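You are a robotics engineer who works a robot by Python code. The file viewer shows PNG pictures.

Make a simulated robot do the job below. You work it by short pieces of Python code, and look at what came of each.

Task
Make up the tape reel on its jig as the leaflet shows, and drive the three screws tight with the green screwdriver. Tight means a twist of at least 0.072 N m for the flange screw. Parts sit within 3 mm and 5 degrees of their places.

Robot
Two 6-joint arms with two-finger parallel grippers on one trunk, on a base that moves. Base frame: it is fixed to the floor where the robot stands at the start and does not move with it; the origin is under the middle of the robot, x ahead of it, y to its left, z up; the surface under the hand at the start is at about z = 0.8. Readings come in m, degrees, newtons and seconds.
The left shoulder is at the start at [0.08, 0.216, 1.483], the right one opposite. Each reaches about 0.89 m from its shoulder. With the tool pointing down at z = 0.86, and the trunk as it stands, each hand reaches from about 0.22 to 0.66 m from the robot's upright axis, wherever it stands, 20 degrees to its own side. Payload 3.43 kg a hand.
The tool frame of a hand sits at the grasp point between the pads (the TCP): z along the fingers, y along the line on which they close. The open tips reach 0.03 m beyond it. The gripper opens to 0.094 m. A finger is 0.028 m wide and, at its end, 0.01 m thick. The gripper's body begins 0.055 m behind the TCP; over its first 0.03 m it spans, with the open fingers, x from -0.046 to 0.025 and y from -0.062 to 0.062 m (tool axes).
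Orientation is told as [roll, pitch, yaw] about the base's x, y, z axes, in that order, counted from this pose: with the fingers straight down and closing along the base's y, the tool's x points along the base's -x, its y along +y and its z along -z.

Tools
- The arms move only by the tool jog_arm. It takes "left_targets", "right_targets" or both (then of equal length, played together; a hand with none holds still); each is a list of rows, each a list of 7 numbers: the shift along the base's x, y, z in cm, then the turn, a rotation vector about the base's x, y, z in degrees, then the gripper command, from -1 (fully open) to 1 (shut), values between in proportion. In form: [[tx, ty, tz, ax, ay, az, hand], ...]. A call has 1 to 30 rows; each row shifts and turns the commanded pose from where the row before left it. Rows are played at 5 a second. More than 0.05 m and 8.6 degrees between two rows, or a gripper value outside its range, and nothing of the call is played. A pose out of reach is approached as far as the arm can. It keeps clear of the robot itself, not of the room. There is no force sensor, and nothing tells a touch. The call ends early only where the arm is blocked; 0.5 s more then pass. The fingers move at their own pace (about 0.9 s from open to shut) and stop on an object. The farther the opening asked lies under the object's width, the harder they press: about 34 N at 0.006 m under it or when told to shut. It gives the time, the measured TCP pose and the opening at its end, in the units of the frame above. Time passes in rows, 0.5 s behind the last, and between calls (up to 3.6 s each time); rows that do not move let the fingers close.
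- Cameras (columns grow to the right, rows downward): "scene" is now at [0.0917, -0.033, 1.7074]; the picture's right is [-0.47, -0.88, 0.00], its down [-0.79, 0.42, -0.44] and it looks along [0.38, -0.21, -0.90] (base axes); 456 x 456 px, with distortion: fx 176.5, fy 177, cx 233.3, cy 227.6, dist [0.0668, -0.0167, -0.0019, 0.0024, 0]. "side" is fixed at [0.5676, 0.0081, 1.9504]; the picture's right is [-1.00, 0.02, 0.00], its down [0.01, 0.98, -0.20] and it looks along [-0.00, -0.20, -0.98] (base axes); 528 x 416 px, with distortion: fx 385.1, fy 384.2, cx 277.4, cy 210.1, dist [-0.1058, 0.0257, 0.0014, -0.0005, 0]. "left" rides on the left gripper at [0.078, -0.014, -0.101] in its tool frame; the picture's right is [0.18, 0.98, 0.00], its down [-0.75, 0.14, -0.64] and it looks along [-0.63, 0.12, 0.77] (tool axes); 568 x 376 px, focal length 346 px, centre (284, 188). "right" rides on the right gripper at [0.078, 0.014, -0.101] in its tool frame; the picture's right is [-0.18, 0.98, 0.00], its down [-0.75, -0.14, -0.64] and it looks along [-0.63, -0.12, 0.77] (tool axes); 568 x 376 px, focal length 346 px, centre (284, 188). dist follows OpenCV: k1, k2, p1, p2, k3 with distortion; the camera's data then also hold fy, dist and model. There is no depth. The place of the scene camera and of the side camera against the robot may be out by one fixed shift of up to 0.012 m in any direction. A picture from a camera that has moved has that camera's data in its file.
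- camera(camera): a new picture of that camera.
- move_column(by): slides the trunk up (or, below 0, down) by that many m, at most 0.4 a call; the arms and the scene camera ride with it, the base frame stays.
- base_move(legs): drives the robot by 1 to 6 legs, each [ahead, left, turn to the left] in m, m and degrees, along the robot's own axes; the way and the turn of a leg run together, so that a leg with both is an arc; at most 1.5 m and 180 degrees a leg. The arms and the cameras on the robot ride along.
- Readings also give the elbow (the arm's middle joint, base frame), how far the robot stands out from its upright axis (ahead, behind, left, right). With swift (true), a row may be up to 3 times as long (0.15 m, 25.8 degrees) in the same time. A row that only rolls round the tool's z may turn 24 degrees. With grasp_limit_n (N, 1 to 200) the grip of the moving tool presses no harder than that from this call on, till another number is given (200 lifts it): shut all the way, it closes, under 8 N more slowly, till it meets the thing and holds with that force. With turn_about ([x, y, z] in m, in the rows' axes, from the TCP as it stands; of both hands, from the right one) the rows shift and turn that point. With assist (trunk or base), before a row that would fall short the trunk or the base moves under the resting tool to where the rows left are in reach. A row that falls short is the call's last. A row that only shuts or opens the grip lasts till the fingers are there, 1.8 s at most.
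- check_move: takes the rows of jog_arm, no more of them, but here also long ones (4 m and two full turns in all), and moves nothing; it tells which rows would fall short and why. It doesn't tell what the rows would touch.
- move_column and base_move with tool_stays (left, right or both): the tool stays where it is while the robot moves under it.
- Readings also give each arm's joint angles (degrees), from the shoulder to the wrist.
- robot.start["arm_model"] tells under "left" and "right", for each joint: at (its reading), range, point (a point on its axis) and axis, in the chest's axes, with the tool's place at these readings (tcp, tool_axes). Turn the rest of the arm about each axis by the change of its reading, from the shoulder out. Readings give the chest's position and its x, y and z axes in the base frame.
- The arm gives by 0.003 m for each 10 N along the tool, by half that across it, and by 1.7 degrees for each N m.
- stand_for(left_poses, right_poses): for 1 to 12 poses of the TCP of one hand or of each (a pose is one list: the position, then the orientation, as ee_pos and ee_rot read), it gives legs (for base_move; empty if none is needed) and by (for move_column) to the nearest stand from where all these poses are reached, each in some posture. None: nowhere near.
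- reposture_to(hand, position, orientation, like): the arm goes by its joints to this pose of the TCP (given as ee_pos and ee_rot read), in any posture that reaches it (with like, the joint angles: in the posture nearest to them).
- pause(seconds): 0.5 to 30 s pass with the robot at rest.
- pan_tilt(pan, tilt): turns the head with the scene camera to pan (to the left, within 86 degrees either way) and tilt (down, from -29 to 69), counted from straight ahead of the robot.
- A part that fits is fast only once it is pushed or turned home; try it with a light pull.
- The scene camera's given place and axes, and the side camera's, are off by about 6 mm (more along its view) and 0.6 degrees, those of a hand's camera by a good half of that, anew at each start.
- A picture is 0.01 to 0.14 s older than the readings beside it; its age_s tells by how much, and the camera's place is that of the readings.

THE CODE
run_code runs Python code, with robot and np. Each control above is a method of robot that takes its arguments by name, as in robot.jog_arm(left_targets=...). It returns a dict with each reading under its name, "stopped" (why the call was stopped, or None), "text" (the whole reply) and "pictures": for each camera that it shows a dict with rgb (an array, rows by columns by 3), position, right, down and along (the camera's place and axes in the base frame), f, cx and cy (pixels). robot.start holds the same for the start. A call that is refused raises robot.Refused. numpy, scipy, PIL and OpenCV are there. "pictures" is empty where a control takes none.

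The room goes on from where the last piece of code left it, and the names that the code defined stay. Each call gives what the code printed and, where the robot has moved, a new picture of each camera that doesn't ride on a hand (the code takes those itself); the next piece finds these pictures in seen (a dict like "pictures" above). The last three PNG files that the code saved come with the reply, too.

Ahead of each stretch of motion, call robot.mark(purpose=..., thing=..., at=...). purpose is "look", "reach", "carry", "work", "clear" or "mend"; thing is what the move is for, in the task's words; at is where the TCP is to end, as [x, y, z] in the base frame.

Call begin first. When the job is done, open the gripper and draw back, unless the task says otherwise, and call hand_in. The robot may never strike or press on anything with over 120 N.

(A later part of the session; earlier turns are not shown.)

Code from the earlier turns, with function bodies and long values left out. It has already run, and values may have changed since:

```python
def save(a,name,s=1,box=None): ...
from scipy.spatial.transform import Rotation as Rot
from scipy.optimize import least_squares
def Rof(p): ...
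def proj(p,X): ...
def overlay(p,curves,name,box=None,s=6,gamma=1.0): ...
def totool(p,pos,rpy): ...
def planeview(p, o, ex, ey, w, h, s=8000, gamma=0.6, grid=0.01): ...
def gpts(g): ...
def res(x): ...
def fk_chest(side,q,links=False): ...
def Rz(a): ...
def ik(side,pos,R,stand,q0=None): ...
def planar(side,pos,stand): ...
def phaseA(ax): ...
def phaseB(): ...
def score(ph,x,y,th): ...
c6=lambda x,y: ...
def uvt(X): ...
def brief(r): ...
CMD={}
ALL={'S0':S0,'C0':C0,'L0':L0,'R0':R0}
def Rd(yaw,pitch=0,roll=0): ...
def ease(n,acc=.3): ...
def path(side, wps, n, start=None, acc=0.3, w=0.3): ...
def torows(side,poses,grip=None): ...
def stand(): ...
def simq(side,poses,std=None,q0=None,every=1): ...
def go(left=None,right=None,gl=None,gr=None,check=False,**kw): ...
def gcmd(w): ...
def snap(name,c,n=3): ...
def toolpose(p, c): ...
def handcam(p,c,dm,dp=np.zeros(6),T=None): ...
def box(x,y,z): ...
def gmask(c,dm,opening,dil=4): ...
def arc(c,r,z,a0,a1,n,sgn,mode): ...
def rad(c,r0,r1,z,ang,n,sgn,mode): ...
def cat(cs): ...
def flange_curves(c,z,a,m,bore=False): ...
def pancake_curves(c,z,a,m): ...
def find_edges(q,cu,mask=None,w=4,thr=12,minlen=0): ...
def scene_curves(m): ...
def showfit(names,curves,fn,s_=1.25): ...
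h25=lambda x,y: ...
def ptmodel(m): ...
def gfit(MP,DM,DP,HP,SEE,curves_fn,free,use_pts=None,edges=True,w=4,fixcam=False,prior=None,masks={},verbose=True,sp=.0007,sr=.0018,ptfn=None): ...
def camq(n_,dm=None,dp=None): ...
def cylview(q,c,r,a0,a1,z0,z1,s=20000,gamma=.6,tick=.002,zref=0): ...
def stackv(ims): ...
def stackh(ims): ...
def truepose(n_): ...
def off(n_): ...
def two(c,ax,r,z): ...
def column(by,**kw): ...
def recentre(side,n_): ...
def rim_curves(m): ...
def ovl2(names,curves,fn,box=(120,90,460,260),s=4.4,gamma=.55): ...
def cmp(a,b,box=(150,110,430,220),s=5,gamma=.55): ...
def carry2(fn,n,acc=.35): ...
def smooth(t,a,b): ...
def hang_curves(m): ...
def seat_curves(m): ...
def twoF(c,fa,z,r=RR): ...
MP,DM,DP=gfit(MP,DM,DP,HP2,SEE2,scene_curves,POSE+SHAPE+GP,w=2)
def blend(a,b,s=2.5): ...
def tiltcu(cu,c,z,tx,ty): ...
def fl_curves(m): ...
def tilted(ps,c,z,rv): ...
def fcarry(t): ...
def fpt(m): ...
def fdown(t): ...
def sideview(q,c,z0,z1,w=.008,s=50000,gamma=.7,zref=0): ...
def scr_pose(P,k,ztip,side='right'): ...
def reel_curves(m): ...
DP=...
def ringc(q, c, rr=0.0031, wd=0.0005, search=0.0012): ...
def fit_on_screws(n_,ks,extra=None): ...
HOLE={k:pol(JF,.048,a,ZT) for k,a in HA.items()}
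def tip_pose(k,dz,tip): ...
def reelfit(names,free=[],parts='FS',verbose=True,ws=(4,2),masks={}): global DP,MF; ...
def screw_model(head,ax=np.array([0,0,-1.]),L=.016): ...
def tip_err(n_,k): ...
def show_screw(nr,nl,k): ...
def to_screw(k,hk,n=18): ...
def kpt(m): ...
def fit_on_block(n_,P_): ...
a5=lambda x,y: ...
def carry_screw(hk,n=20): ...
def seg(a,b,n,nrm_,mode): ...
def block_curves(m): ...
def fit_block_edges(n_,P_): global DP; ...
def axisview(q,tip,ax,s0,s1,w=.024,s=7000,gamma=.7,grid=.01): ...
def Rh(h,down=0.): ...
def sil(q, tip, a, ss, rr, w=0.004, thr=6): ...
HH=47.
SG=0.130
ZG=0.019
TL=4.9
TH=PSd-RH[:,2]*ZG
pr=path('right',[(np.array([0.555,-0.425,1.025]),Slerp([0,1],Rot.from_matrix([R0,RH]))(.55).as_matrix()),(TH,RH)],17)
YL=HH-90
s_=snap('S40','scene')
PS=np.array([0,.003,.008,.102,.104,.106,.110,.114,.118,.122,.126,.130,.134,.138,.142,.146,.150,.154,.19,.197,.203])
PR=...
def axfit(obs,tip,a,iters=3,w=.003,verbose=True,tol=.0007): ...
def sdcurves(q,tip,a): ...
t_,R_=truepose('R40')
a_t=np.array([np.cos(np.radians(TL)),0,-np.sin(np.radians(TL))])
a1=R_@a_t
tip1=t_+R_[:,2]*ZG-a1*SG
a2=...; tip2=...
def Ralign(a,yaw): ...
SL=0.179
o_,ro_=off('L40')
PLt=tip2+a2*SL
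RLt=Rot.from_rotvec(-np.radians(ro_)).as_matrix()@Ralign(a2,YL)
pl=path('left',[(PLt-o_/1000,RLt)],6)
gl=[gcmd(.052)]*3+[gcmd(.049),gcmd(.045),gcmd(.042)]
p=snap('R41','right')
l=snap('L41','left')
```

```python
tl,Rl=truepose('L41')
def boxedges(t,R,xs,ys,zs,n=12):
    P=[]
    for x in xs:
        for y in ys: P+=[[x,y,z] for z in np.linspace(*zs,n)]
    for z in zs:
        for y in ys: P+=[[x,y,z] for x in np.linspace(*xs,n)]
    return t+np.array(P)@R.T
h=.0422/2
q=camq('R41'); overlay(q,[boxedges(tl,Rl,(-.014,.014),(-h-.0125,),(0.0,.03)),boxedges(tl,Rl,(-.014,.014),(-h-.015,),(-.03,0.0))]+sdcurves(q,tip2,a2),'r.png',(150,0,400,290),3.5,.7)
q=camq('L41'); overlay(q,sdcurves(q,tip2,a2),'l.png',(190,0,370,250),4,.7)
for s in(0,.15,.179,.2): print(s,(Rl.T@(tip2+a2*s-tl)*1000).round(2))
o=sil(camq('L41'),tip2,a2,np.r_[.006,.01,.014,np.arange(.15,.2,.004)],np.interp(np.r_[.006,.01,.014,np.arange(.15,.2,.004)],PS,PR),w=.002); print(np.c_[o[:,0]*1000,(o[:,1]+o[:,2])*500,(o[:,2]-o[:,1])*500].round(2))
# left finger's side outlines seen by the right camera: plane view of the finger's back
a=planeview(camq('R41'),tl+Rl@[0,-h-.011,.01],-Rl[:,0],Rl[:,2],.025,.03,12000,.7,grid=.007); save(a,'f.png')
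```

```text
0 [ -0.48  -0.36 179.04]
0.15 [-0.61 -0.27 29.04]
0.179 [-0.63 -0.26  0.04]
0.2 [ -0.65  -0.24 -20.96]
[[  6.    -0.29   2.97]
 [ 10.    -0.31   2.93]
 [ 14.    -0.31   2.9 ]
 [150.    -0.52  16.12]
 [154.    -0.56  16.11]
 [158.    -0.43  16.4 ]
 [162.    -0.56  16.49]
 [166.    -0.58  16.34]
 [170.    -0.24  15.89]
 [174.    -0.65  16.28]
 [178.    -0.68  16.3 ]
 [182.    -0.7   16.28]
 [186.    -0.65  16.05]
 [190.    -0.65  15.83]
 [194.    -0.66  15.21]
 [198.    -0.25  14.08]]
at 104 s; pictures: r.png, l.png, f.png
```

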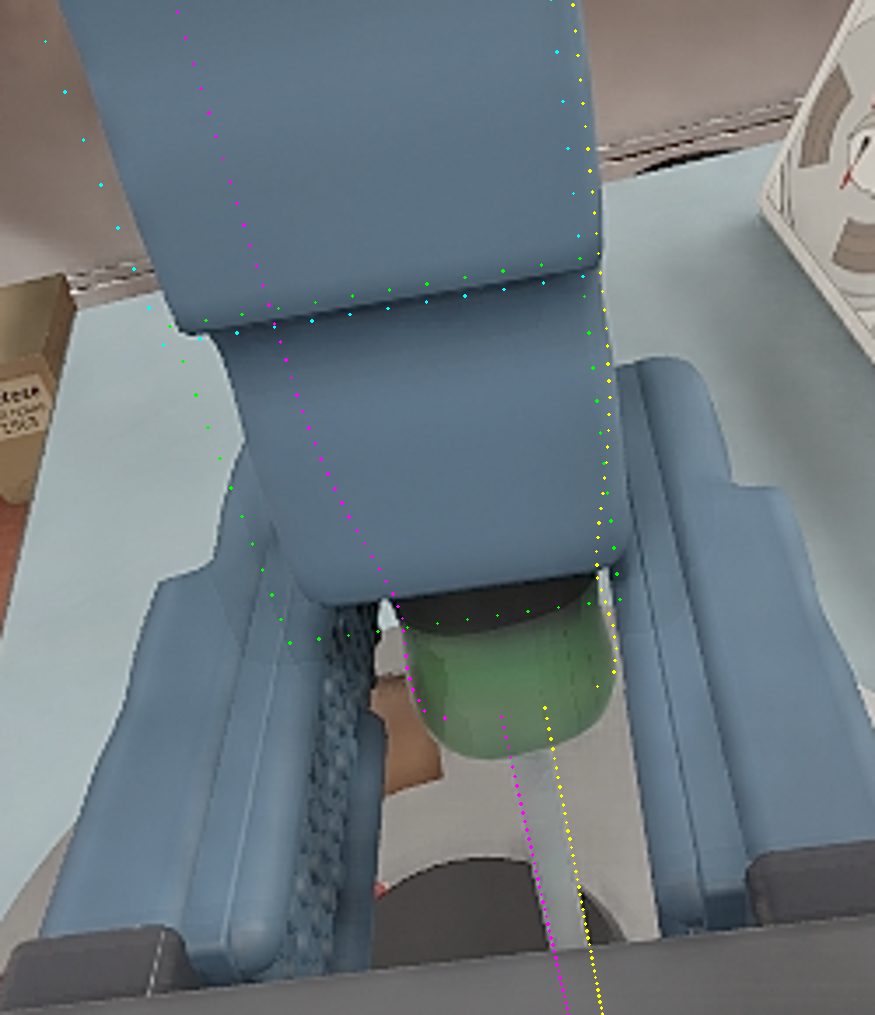

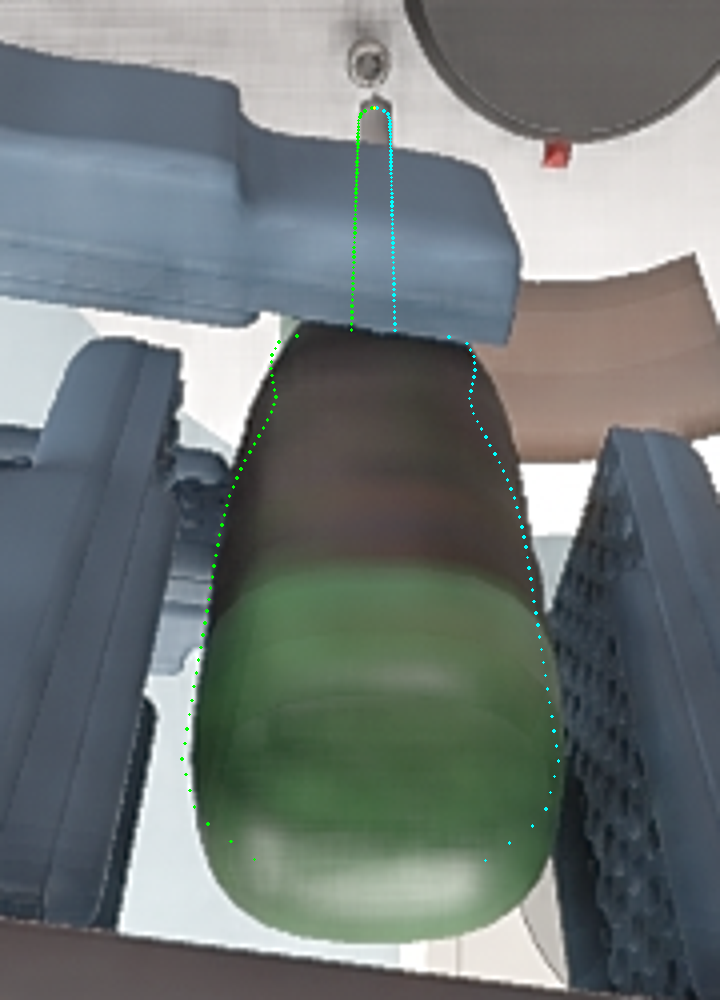

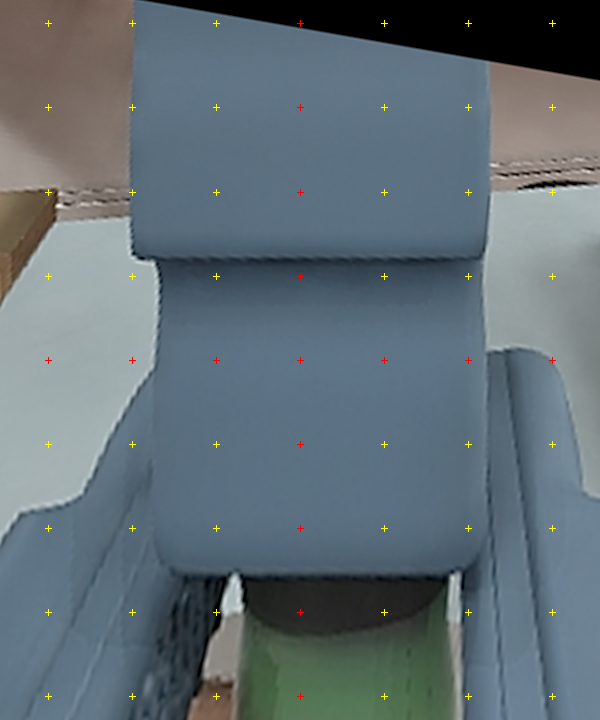

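```python
p0,R0=CMD['left']; p1=p0+R0[:,0]*0.0010+R0[:,1]*0.0002
r=go(left=[(p1,R0),(p1,R0),(p1,R0)],gl=[gcmd(.040),gcmd(.038),1.0],grasp_limit_n=20)
p=snap('R42','right'); l=snap('L42','left')
tl,Rl=truepose('L41')
a=planeview(camq('R42'),tl+Rl@[0,-.016-.011,.01],-Rl[:,0],Rl[:,2],.025,.03,12000,.7,grid=.007); save(a,'f.png')
save(l['rgb'],'l.png',2); save(p['rgb'],'r.png',2)
print(off('R42'),off('L42'))
```

```text
t 105.4 stopped None
  left [0.5149, -0.2965, 1.0435] [-0.5, 0.9, -42.9] open 0.0304 [-36.5, 29.5, 0.0, 75.0, 0.8, -105.2, 18.2]  read-cmd mm [ 1.6  0.4 -1.1] deg [-0.05  0.01  0.09]
  right [0.5012, -0.3106, 0.9965] [-3.8, 85.1, -137.1] open 0.0306 [15.5, 4.8, 0.0, 67.8, 86.3, -85.3, 73.2]  read-cmd mm [ 4.1  1.  -3.1] deg [ 0.23  0.23 -0.31]
  base [0.1011, 0.0029, -24.4] chest [0.1013, 0.0003, 1.5014]
(array([ 4.3618,  0.5214, -3.6182]), array([ 0.2272,  0.2756, -0.3033])) (array([ 1.6973, -0.3195, -0.8351]), array([-0.0467, -0.0227,  0.0552]))
at 105 s; pictures: scene, side, f.png, l.png, r.png
```

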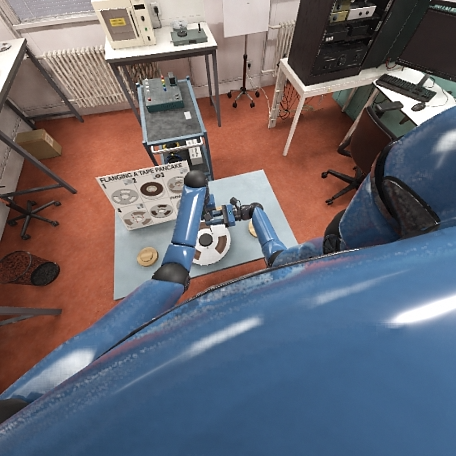

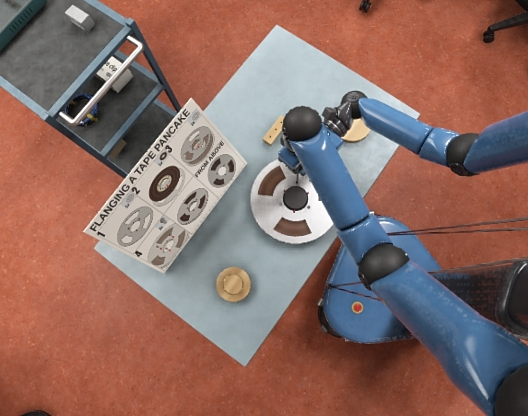

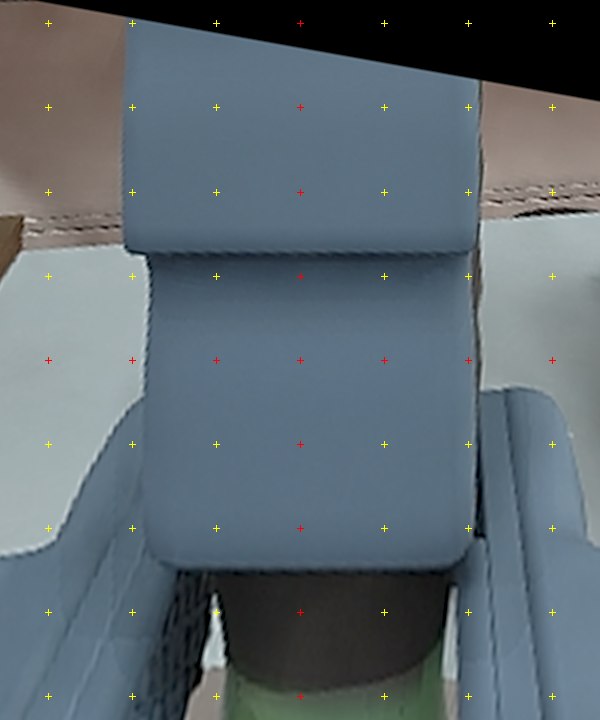

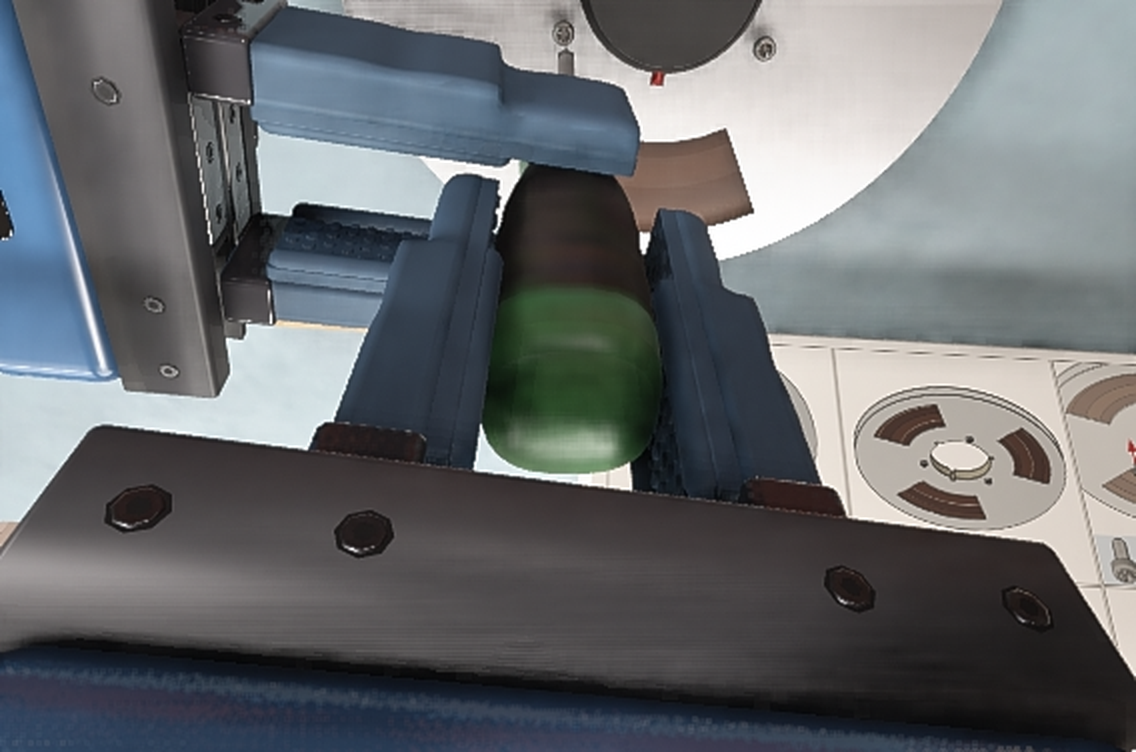

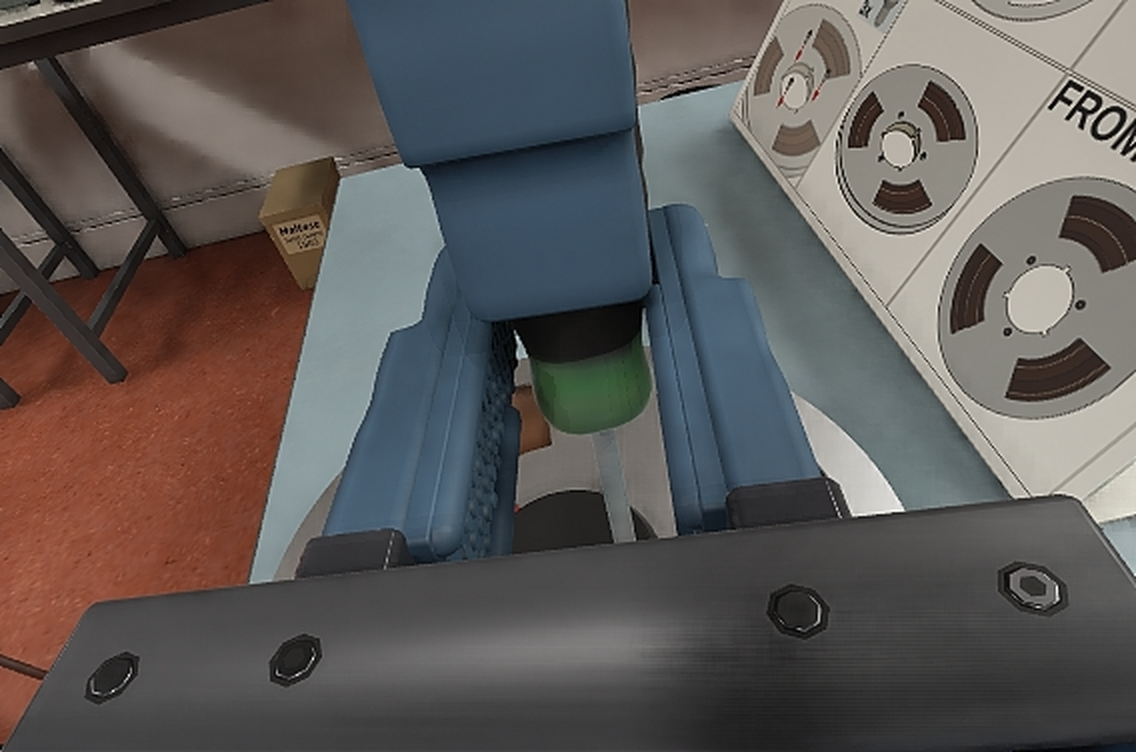

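```python
HAND=dict(l=CMD['left'],r=CMD['right'],lt=truepose('L42'),rt=truepose('R42'))
dh=np.array([np.cos(np.radians(HH)),np.sin(np.radians(HH)),0])
Cc=np.array([HOLE['C'][0],HOLE['C'][1]-.0005,0])
OBS=Cc-dh*0.055+[0,0,0.885]-np.array([.0044,.0003,-.0035]); ROBS=Rh(HH,15)
p0,R0=CMD['right']
pr=[(p0,R0)]*2+path('right',[(p0-dh*0.018+[0,0,-0.02],Rh(HH,7)),(OBS,ROBS)],9)
gr=[gcmd(.05),gcmd(.07)]+[-1]*9
print(simq('right',pr,every=3).round(1))
# preview of the view
q=handcam(ALL['R42'],'right',DM['right'],T=(OBS+[.0044,.0003,-.0035],ROBS))
print(q['position'])
mk=gmask('right',DM['right'],.094,1)
for k in 'ABC':
    X=np.array([*HOLE[k][:2],.839]); uv=proj(q,X)[0]; print(k,uv,np.linalg.norm(X-q['position']),mk[int(uv[1]),int(uv[0])])
p0,R0=CMD['left']; tipc=p0+R0[:,2]*SL
pl=[(p0,R0)]*4+path('left',[(Cc+[0,0,0.862+SL]-np.array([.0017,0,-.001]),Rd(YL))],7)
go(pl,pr,1.0,gr,check=True)
```

```text
[[ 16.    4.4   0.   69.1  86.  -86.1  73.7   0.   28.9]
 [ 18.    4.9   0.   66.8  84.2 -87.5  71.9   0.   27.5]
 [ 20.6   7.5   0.   57.6  79.6 -87.4  65.1   0.   27.6]
 [ 21.3  12.5   0.   43.1  76.4 -84.   55.9   0.   31. ]
 [ 21.3  13.3   0.   40.8  76.2 -83.4  54.6   0.   31.6]]
[ 0.4325 -0.3993  0.9844]
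A [275.6229  66.3586] 0.2564656625883157 0
B [175.3057 132.3089] 0.23431093100832331 0
C [296.8012 153.462 ] 0.19378658999046547 0
left_targets 11 max step cm 0.10 deg 0.19
right_targets 11 max step cm 1.77 deg 1.47
every row is in reach
at 105 s; pictures: scene, side
```

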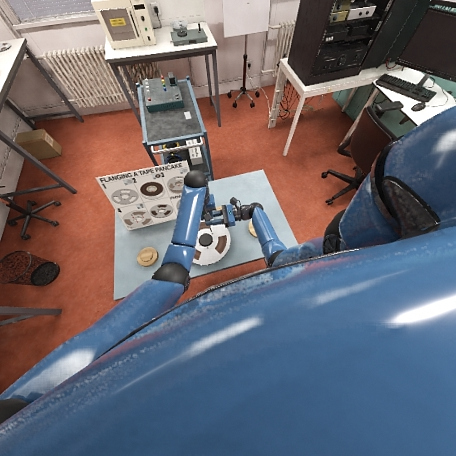

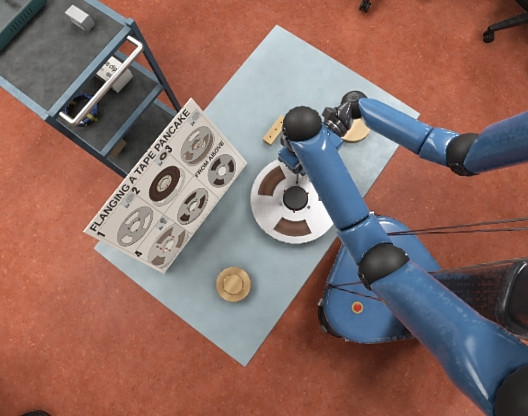

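```python
robot.mark(purpose='clear',thing='green screwdriver',at=[float(v) for v in OBS])
r=go(pl,pr,1.0,gr)
p=snap('R43','right',6); l=snap('L43','left',6)
save(l['rgb'],'l.png',2); save(p['rgb'],'r.png',2); save(p['rgb'],'f.png',10,(260,90,340,175))
print(off('R43'),off('L43'))
```

```text
t 108.7 stopped None
  left [0.5098, -0.2982, 1.041] [0.3, 0.3, -43.3] open 0.0303 [-37.4, 29.0, 0.0, 75.3, -0.1, -104.6, 18.5]  read-cmd mm [ 1.5 -0.5 -1. ] deg [ 0.42  0.01 -0.3 ]
  right [0.4712, -0.3387, 0.8854] [-0.1, 75.2, -133.2] open 0.0937 [20.9, 14.8, 0.0, 37.5, 76.8, -82.8, 52.9]  read-cmd mm [ 3.1 -0.5 -3.1] deg [ 0.16 -0.12 -0.1 ]
  base [0.1011, 0.0029, -24.4] chest [0.1011, 0.0003, 1.5014]
(array([ 3.8172, -0.4943, -3.3639]), array([ 0.1787, -0.0651, -0.0138])) (array([ 2.3116, -0.6558, -0.6752]), array([ 0.4008,  0.044 , -0.3328]))
at 109 s; pictures: scene, side, l.png, r.png, f.png
```

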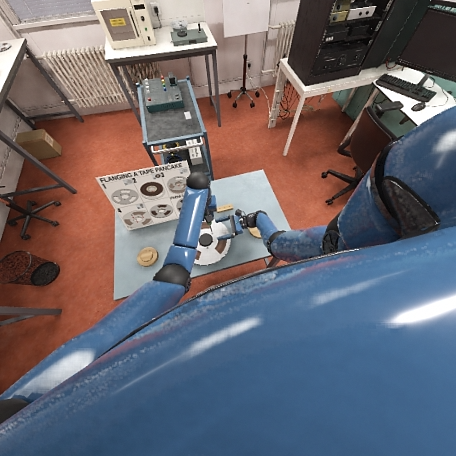

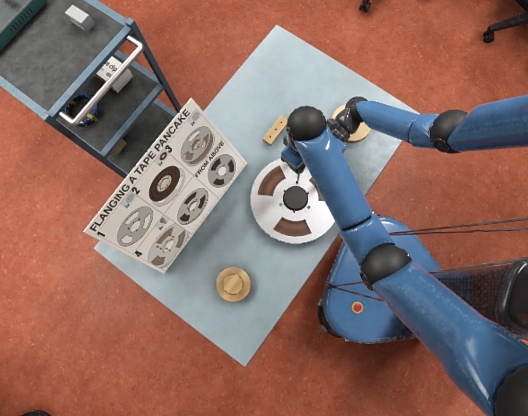

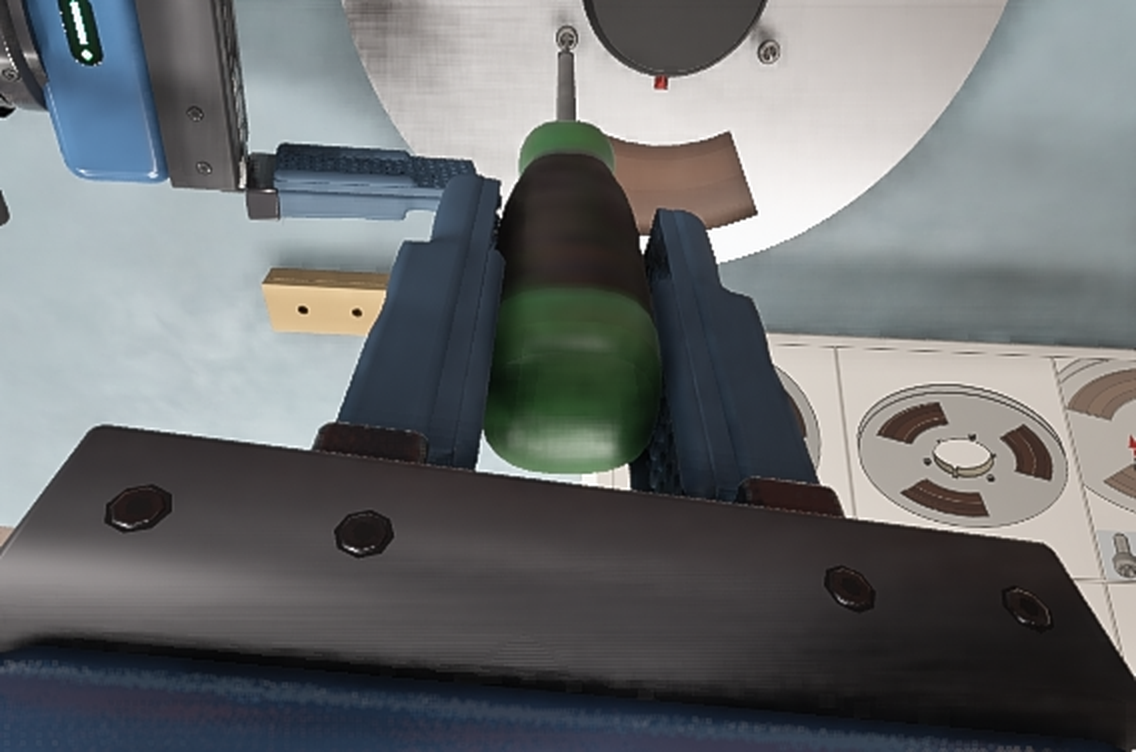

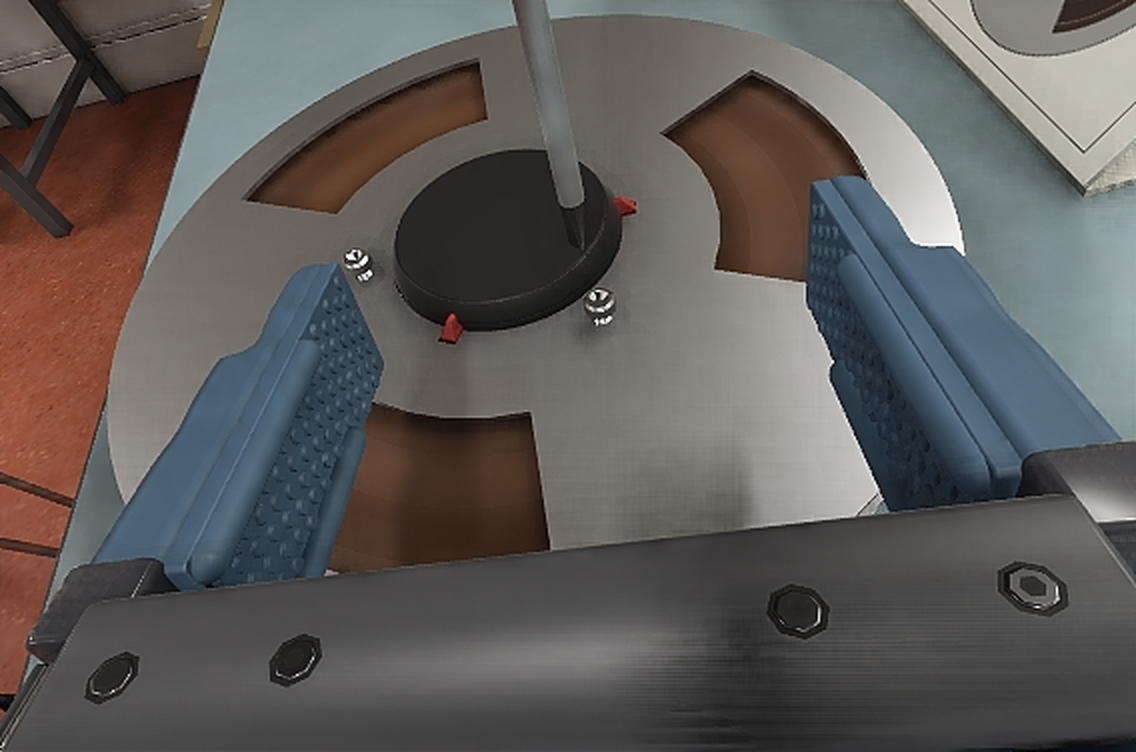

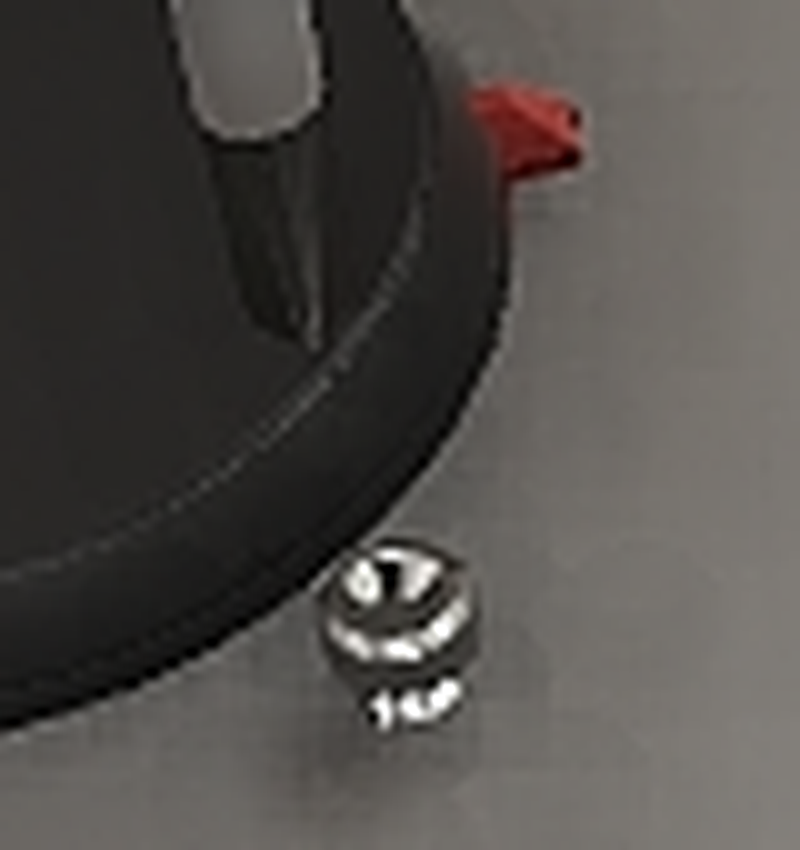

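```python
reelfit(['R43','L43'],parts='F',ws=(5,3,2))
tl,Rl=truepose('L43'); print(off('L43'),off('R43'))
tip3,a3=axfit([('R43',np.arange(.014,.07,.003)),('L43',np.r_[np.arange(.012,.06,.004),.108,.11,np.arange(.15,.165,.004)])],tl+Rl[:,2]*SL,-Rl[:,2],tol=.0009)
print(tip3,a3,'tool',(Rl.T@(tip3-tl)*1000).round(2),(Rl.T@(tip3+a3*SL-tl)*1000).round(2))
def vview(n_,c,hw=.009,hh=.014,s=30000,gamma=.55,grid=.005,a=np.array([0,0,1.])):
    q=camq(n_); e=np.cross(a,q['position']-c); e/=np.linalg.norm(e)
    return planeview(q,c,e,-a,hw,hh,s,gamma,grid)
def tview(n_,c,hw=.009,s=30000,gamma=.8,grid=.005):
    return planeview(camq(n_),c,[1,0,0],[0,-1,0],hw,hw,s,gamma,grid)
im=vview('R43',tip3+a3*.005,a=a3,gamma=1).astype(float); im=np.clip((im-15)*3,0,255).astype(np.uint8)
C3=np.array([HOLE['C'][0],HOLE['C'][1]-.0005,.8412])
save(np.hstack([im,vview('R43',C3)]),'r.png')
save(np.hstack([tview('L43',C3),tview('R43',C3),tview('L43',tip3)]),'l.png')
```

```text
R43F:159/0.15  L43F:65/0.12  

R43 [-1.19  0.54  0.26] [-0.03  0.03  0.17]
L43 [-0.15  0.41 -0.19] [-0.    0.09  0.16]
(array([ 2.1643, -0.2421, -0.868 ]), array([ 0.3987,  0.1333, -0.1734])) (array([ 2.6274,  0.0477, -3.1049]), array([ 0.1483, -0.0346,  0.1597]))
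R43 14:-0.10/-0.2 17:0.00/0.2 20:0.01/0.2 23:0.04/0.2 26:0.08/0.2 29:0.04/0.3 32:0.07/0.2 35:0.09/0.2 38:0.13/0.2 41:-0.54/-0.4 44:-0.47/-0.2 47:-0.13/0.1 50:-0.05/0.1 53:0.04/0.2 56:0.04/0.2 59:0.14/0.1
L43 12:0.19/0.0 16:0.16/-0.0 20:0.11/-0.1 24:0.07/-0.1 28:0.04/-0.1 32:-0.03/-0.1 36:0.01/-0.1 40:-0.02/-0.0 44:-0.06/0.1 48:-0.10/0.0 52:-0.16/0.1 56:-0.17/0.1 108:-0.55/-0.5 110:-0.41/-0.6 150:0.24/-0.6 162:0.60/-0.6
[ 0.5087 -0.2973  0.8621] [0.0146 0.0031 0.9999] tool [  0.58  -1.37 179.  ] [0.21 1.44 0.02]
at 109 s; pictures: r.png, l.png
```

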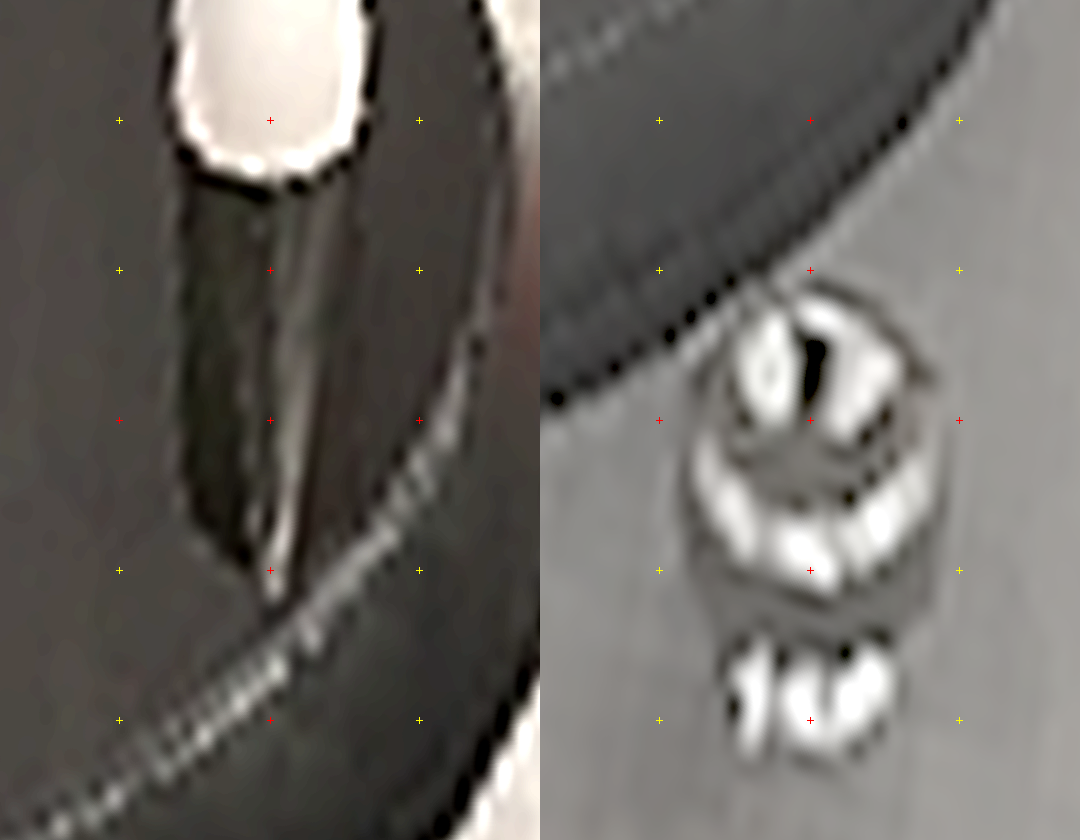

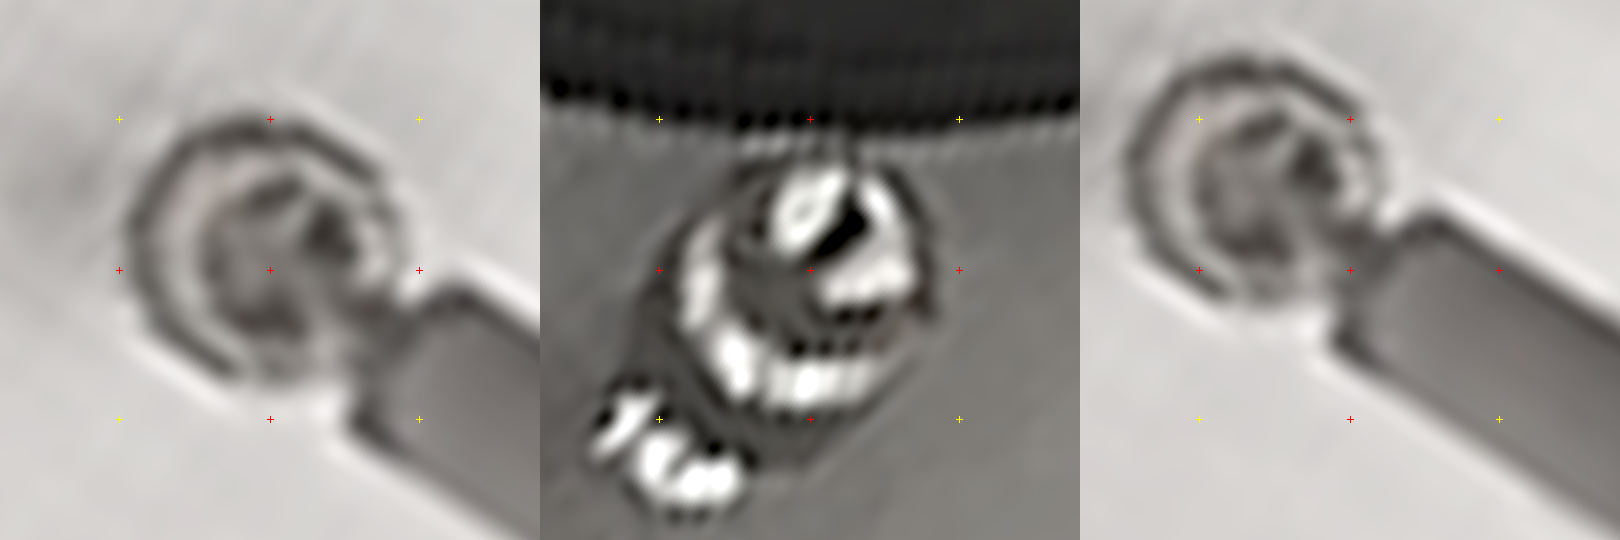

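```python
def shaft(n_,tip,a,ss=None,w=.0025):
    # lateral offset of the shaft's middle (mm) at the tip and its slope, plus the lateral direction
    ss=np.arange(.018,.062,.002) if ss is None else ss; q=camq(n_)
    o=sil(q,tip,a,ss,np.full(len(ss),.003),w=w); ok=np.isfinite(o[:,1]+o[:,2])&(np.abs((o[:,2]-o[:,1])/2-.003)<.00045)
    c=(o[ok,1]+o[ok,2])/2; e=np.cross(a,q['position']-tip); e/=np.linalg.norm(e)
    return np.median(c)*1000,np.std(c)*1000,ok.sum(),e,np.median(o[ok,0])
tl,Rl=truepose('L43'); T0=tl+Rl[:,2]*0.180
for n_ in('R43','L43'):
    m,sd,n,e,sm=shaft(n_,T0,-Rl[:,2]); print(n_,round(m,2),round(sd,2),n,e.round(2),'tool',(Rl.T@e*m).round(2),sm)
print(T0)
o=sil(camq('L43'),T0,-Rl[:,2],np.arange(.018,.1,.004),np.full(21,.003)); print(np.c_[o[:,0]*1000,(o[:,1]+o[:,2])*500,(o[:,2]-o[:,1])*500].round(2))
```

```text
R43 -0.64 0.19 19 [ 0.79 -0.61 -0.01] tool [ 0.64 -0.06 -0.  ] 0.03599999999999998
L43 0.64 0.09 22 [-0.54 -0.84 -0.  ] tool [-0.12 -0.63 -0.  ] 0.03899999999999998
[ 0.51   -0.2967  0.8611]
[[18.    0.84  2.86]
 [22.    0.81  2.84]
 [26.    0.79  2.81]
 [30.    0.79  2.83]
 [34.    0.71  2.86]
 [38.    0.63  2.87]
 [42.    0.64  2.97]
 [46.    0.63  2.95]
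 [50.    0.61  2.93]
 [54.    0.58  3.03]
 [58.    0.57  2.99]
 [62.    0.56  2.94]
 [66.    0.55  2.92]
 [70.    0.57  2.9 ]
 [74.    0.11  6.37]
 [78.   -0.51  5.94]
 [82.    1.09  5.17]
 [86.    0.17  4.07]
 [90.    0.42  3.59]
 [94.   -1.3   5.16]
 [98.   -0.06  6.39]]
at 109 s; pictures: none, as the robot has not moved
```

```python
SL=0.180
p0,R0=CMD['left']; p1=p0+[0.0001,-0.0008,0.8447-T0[2]]
pl=path('left',[(p1,Rd(47))],15)
print(simq('left',pl,every=5).round(1))
print(max(np.degrees(Rot.from_matrix(pl[i+1][1]@pl[i][1].T).magnitude()) for i in range(len(pl)-1)))
robot.mark(purpose='reach',thing='flange screw',at=[0.5101,-0.2977,0.8447+SL])
r=go(left=pl,gl=1.0)
p=snap('R44','right',6); l=snap('L44','left',6)
reelfit(['R44','L44'],parts='F',ws=(5,3,2))
tl,Rl=truepose('L44'); T0=tl+Rl[:,2]*SL; print(off('L44'),T0)
for n_ in('R44','L44'):
    m,sd,n,e,sm=shaft(n_,T0,-Rl[:,2]); print(n_,round(m,2),round(sd,2),n,e.round(2),'tool',(Rl.T@e*m).round(2),sm)
save(l['rgb'],'l.png',2)
save(np.hstack([vview('R44',C3+[0,0,.008],hh=.02,s=22000),vview('L44',C3+[0,0,.008],hh=.02,s=22000)]),'r.png')
save(np.hstack([tview('L44',C3),tview('R44',C3)]),'f.png')
```

```text
[[ -37.6   28.7    0.    76.2    0.  -104.8   20.3    0.    10.2]
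 [ -37.6   28.6    0.    75.2    0.  -103.8   52.5    0.    11.2]
 [ -37.6   28.5    0.    74.1    0.  -102.6   90.8    0.    12.4]
 [ -37.6   28.5    0.    73.5    0.  -102.   109.     0.    13. ]]
7.653861441467576
t 112.5 stopped None
  left [0.5106, -0.2968, 1.0245] [0.0, -0.1, 46.9] open 0.0303 [-37.4, 28.4, 0.0, 73.4, -0.1, -101.8, 108.7]  read-cmd mm [ 2.2  1.7 -1.1] deg [ 0.07 -0.07 -0.1 ]
  right [0.4712, -0.3386, 0.8854] [-0.3, 75.1, -133.2] open 0.0937 [20.9, 14.8, 0.0, 37.6, 76.7, -82.8, 53.0]  read-cmd mm [ 3.1 -0.4 -3.1] deg [ 0.13 -0.01  0.09]
  base [0.1011, 0.0029, -24.4] chest [0.1012, 0.0004, 1.5014]
R44F:159/0.14  L44F:93/0.10  

R44 [-1.03  0.59  0.27] [-0.07  0.05  0.09]
L44 [-0.36  0.87  0.27] [0.06 0.02 0.12]
(array([ 1.583 ,  0.9132, -0.9337]), array([0.0627, 0.0003, 0.0851])) [ 0.51   -0.2974  0.8446]
R44 0.81 0.38 22 [ 0.79 -0.61 -0.  ] tool [-0.07 -0.81 -0.  ] 0.03899999999999998
L44 0.7 0.19 18 [ 0.84 -0.54 -0.  ] tool [-0.13 -0.69  0.  ] 0.04299999999999998
at 113 s; pictures: scene, side, l.png, r.png, f.png
```

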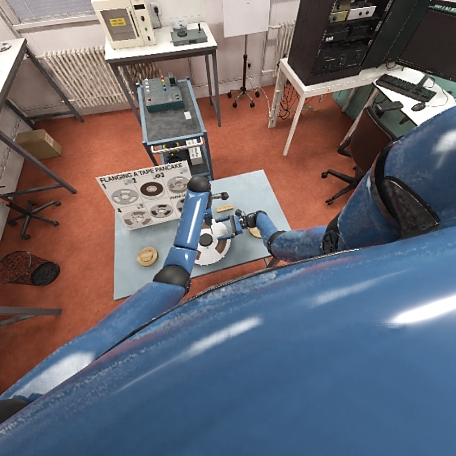

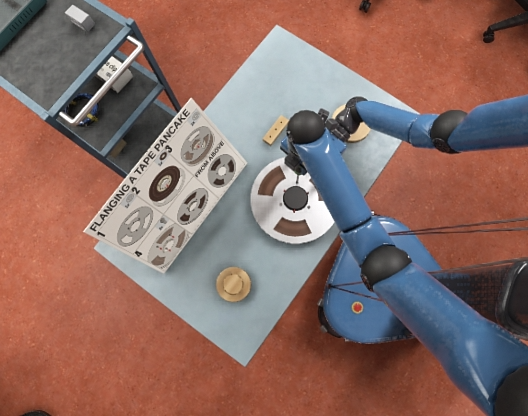

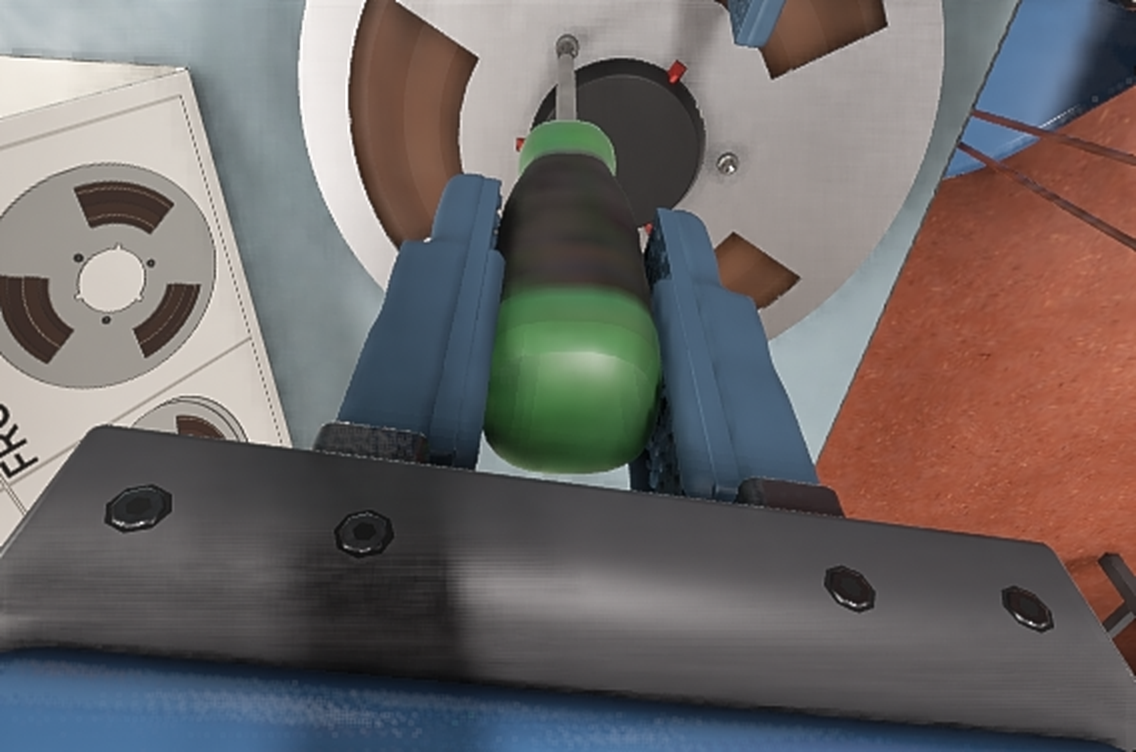

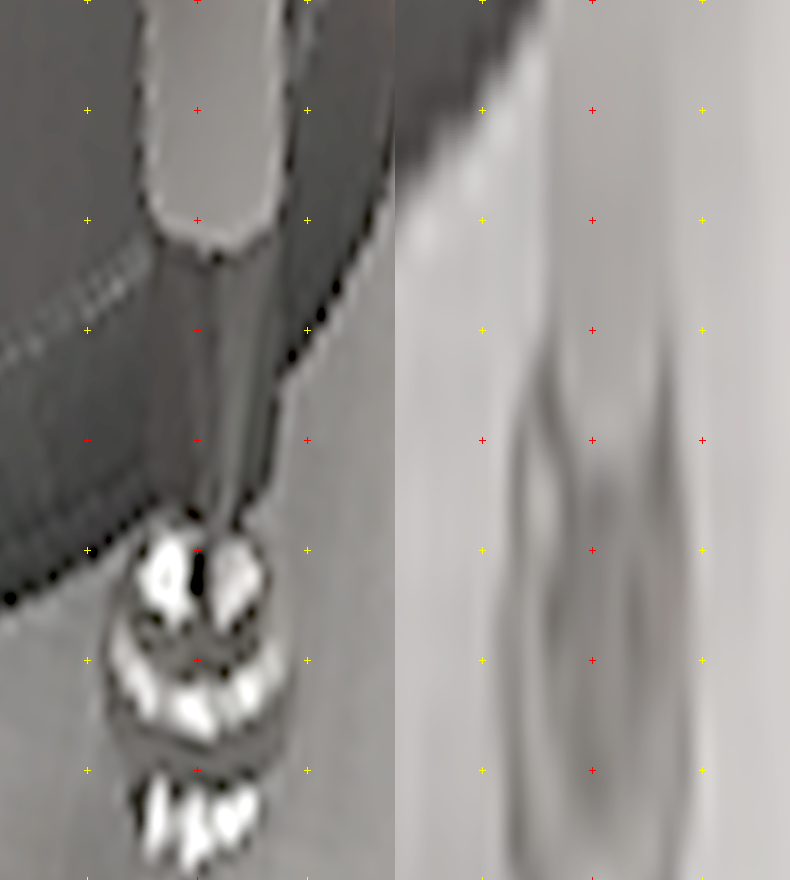

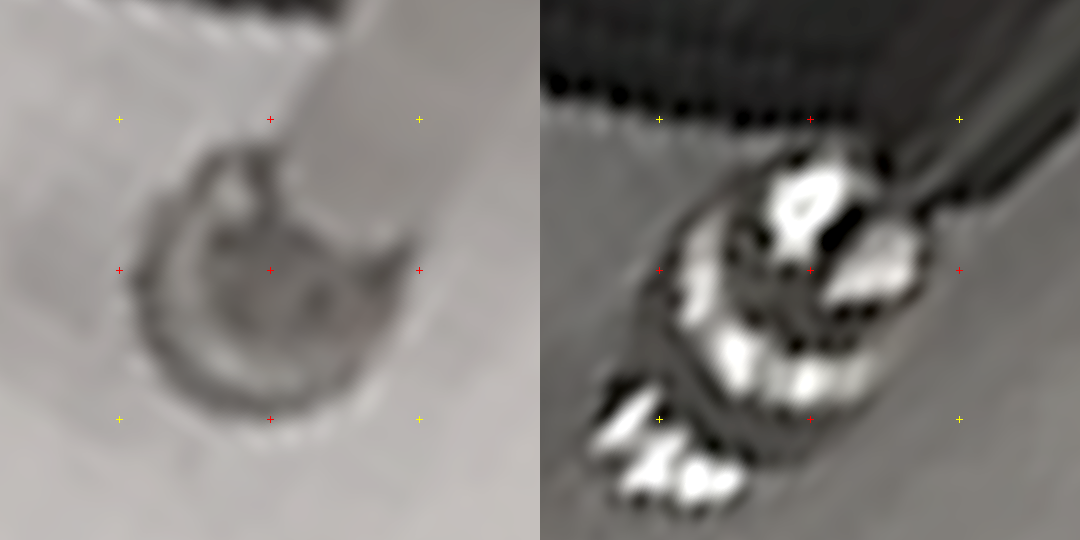

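```python
p0,R0=CMD['left']; p1=p0+[-0.0002,0.0004,-0.0066]
pl=[(p0+(p1-p0)*f,R0) for f in(.4,.75,1.)]
robot.mark(purpose='work',thing='flange screw',at=[0.5101,-0.2977,0.838+SL])
r=go(left=pl,gl=1.0,grasp_limit_n=15)
def look(n,k,show=True,ref=None):
    p=snap('R%d'%n,'right',6); l=snap('L%d'%n,'left',6)
    DP['R%d'%n]=DP.get('R44').copy()
    reelfit(['R%d'%n,'L%d'%n],parts='F',ws=(4,2),verbose=False)
    tl,Rl=truepose('L%d'%n); T0=tl+Rl[:,2]*SL; c=np.array([HOLE[k][0]+.00006,HOLE[k][1]-.0005,.8412])
    print('L off',*[v.round(2) for v in off('L%d'%n)],'axis at tip - screw mm',((T0-c)*1000).round(2))
    for n_ in('R%d'%n,'L%d'%n):
        m,sd,nn,e,sm=shaft(n_,c-[0,0,.003],np.array([0,0,1.])); print(' ',n_,'shaft lateral',round(m,2),round(sd,2),nn,e.round(2))
    if show:
        ims=[vview(m_,c+[0,0,.004],hh=.017,s=24000) for m_ in (ref or [])+['R%d'%n]]
        save(np.hstack(ims),'r.png'); save(l['rgb'],'l.png',2)
look(45,'C',ref=['R44'])
```

```text
t 113.4 stopped None
  left [0.5109, -0.2967, 1.0179] [0.1, -0.1, 46.9] open 0.0304 [-37.4, 28.2, 0.0, 72.5, -0.1, -100.8, 108.7]  read-cmd mm [ 2.7  1.4 -1.1] deg [ 0.14  0.   -0.1 ]
  right [0.4713, -0.3385, 0.8853] [-0.3, 75.1, -133.2] open 0.0937 [20.9, 14.8, 0.0, 37.6, 76.7, -82.8, 53.0]  read-cmd mm [ 3.2 -0.3 -3.2] deg [ 0.13 -0.01  0.09]
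  base [0.1011, 0.0029, -24.4] chest [0.1013, 0.0004, 1.5014]
L off [ 1.55  1.19 -0.44] [0.16 0.02 0.09] axis at tip - screw mm [-0.38  1.31 -2.67]
  R45 shaft lateral -0.11 0.11 22 [ 0.79 -0.61  0.  ]
  L45 shaft lateral -0.19 0.14 17 [ 0.84 -0.54  0.  ]
at 113 s; pictures: scene, side, r.png, l.png
```

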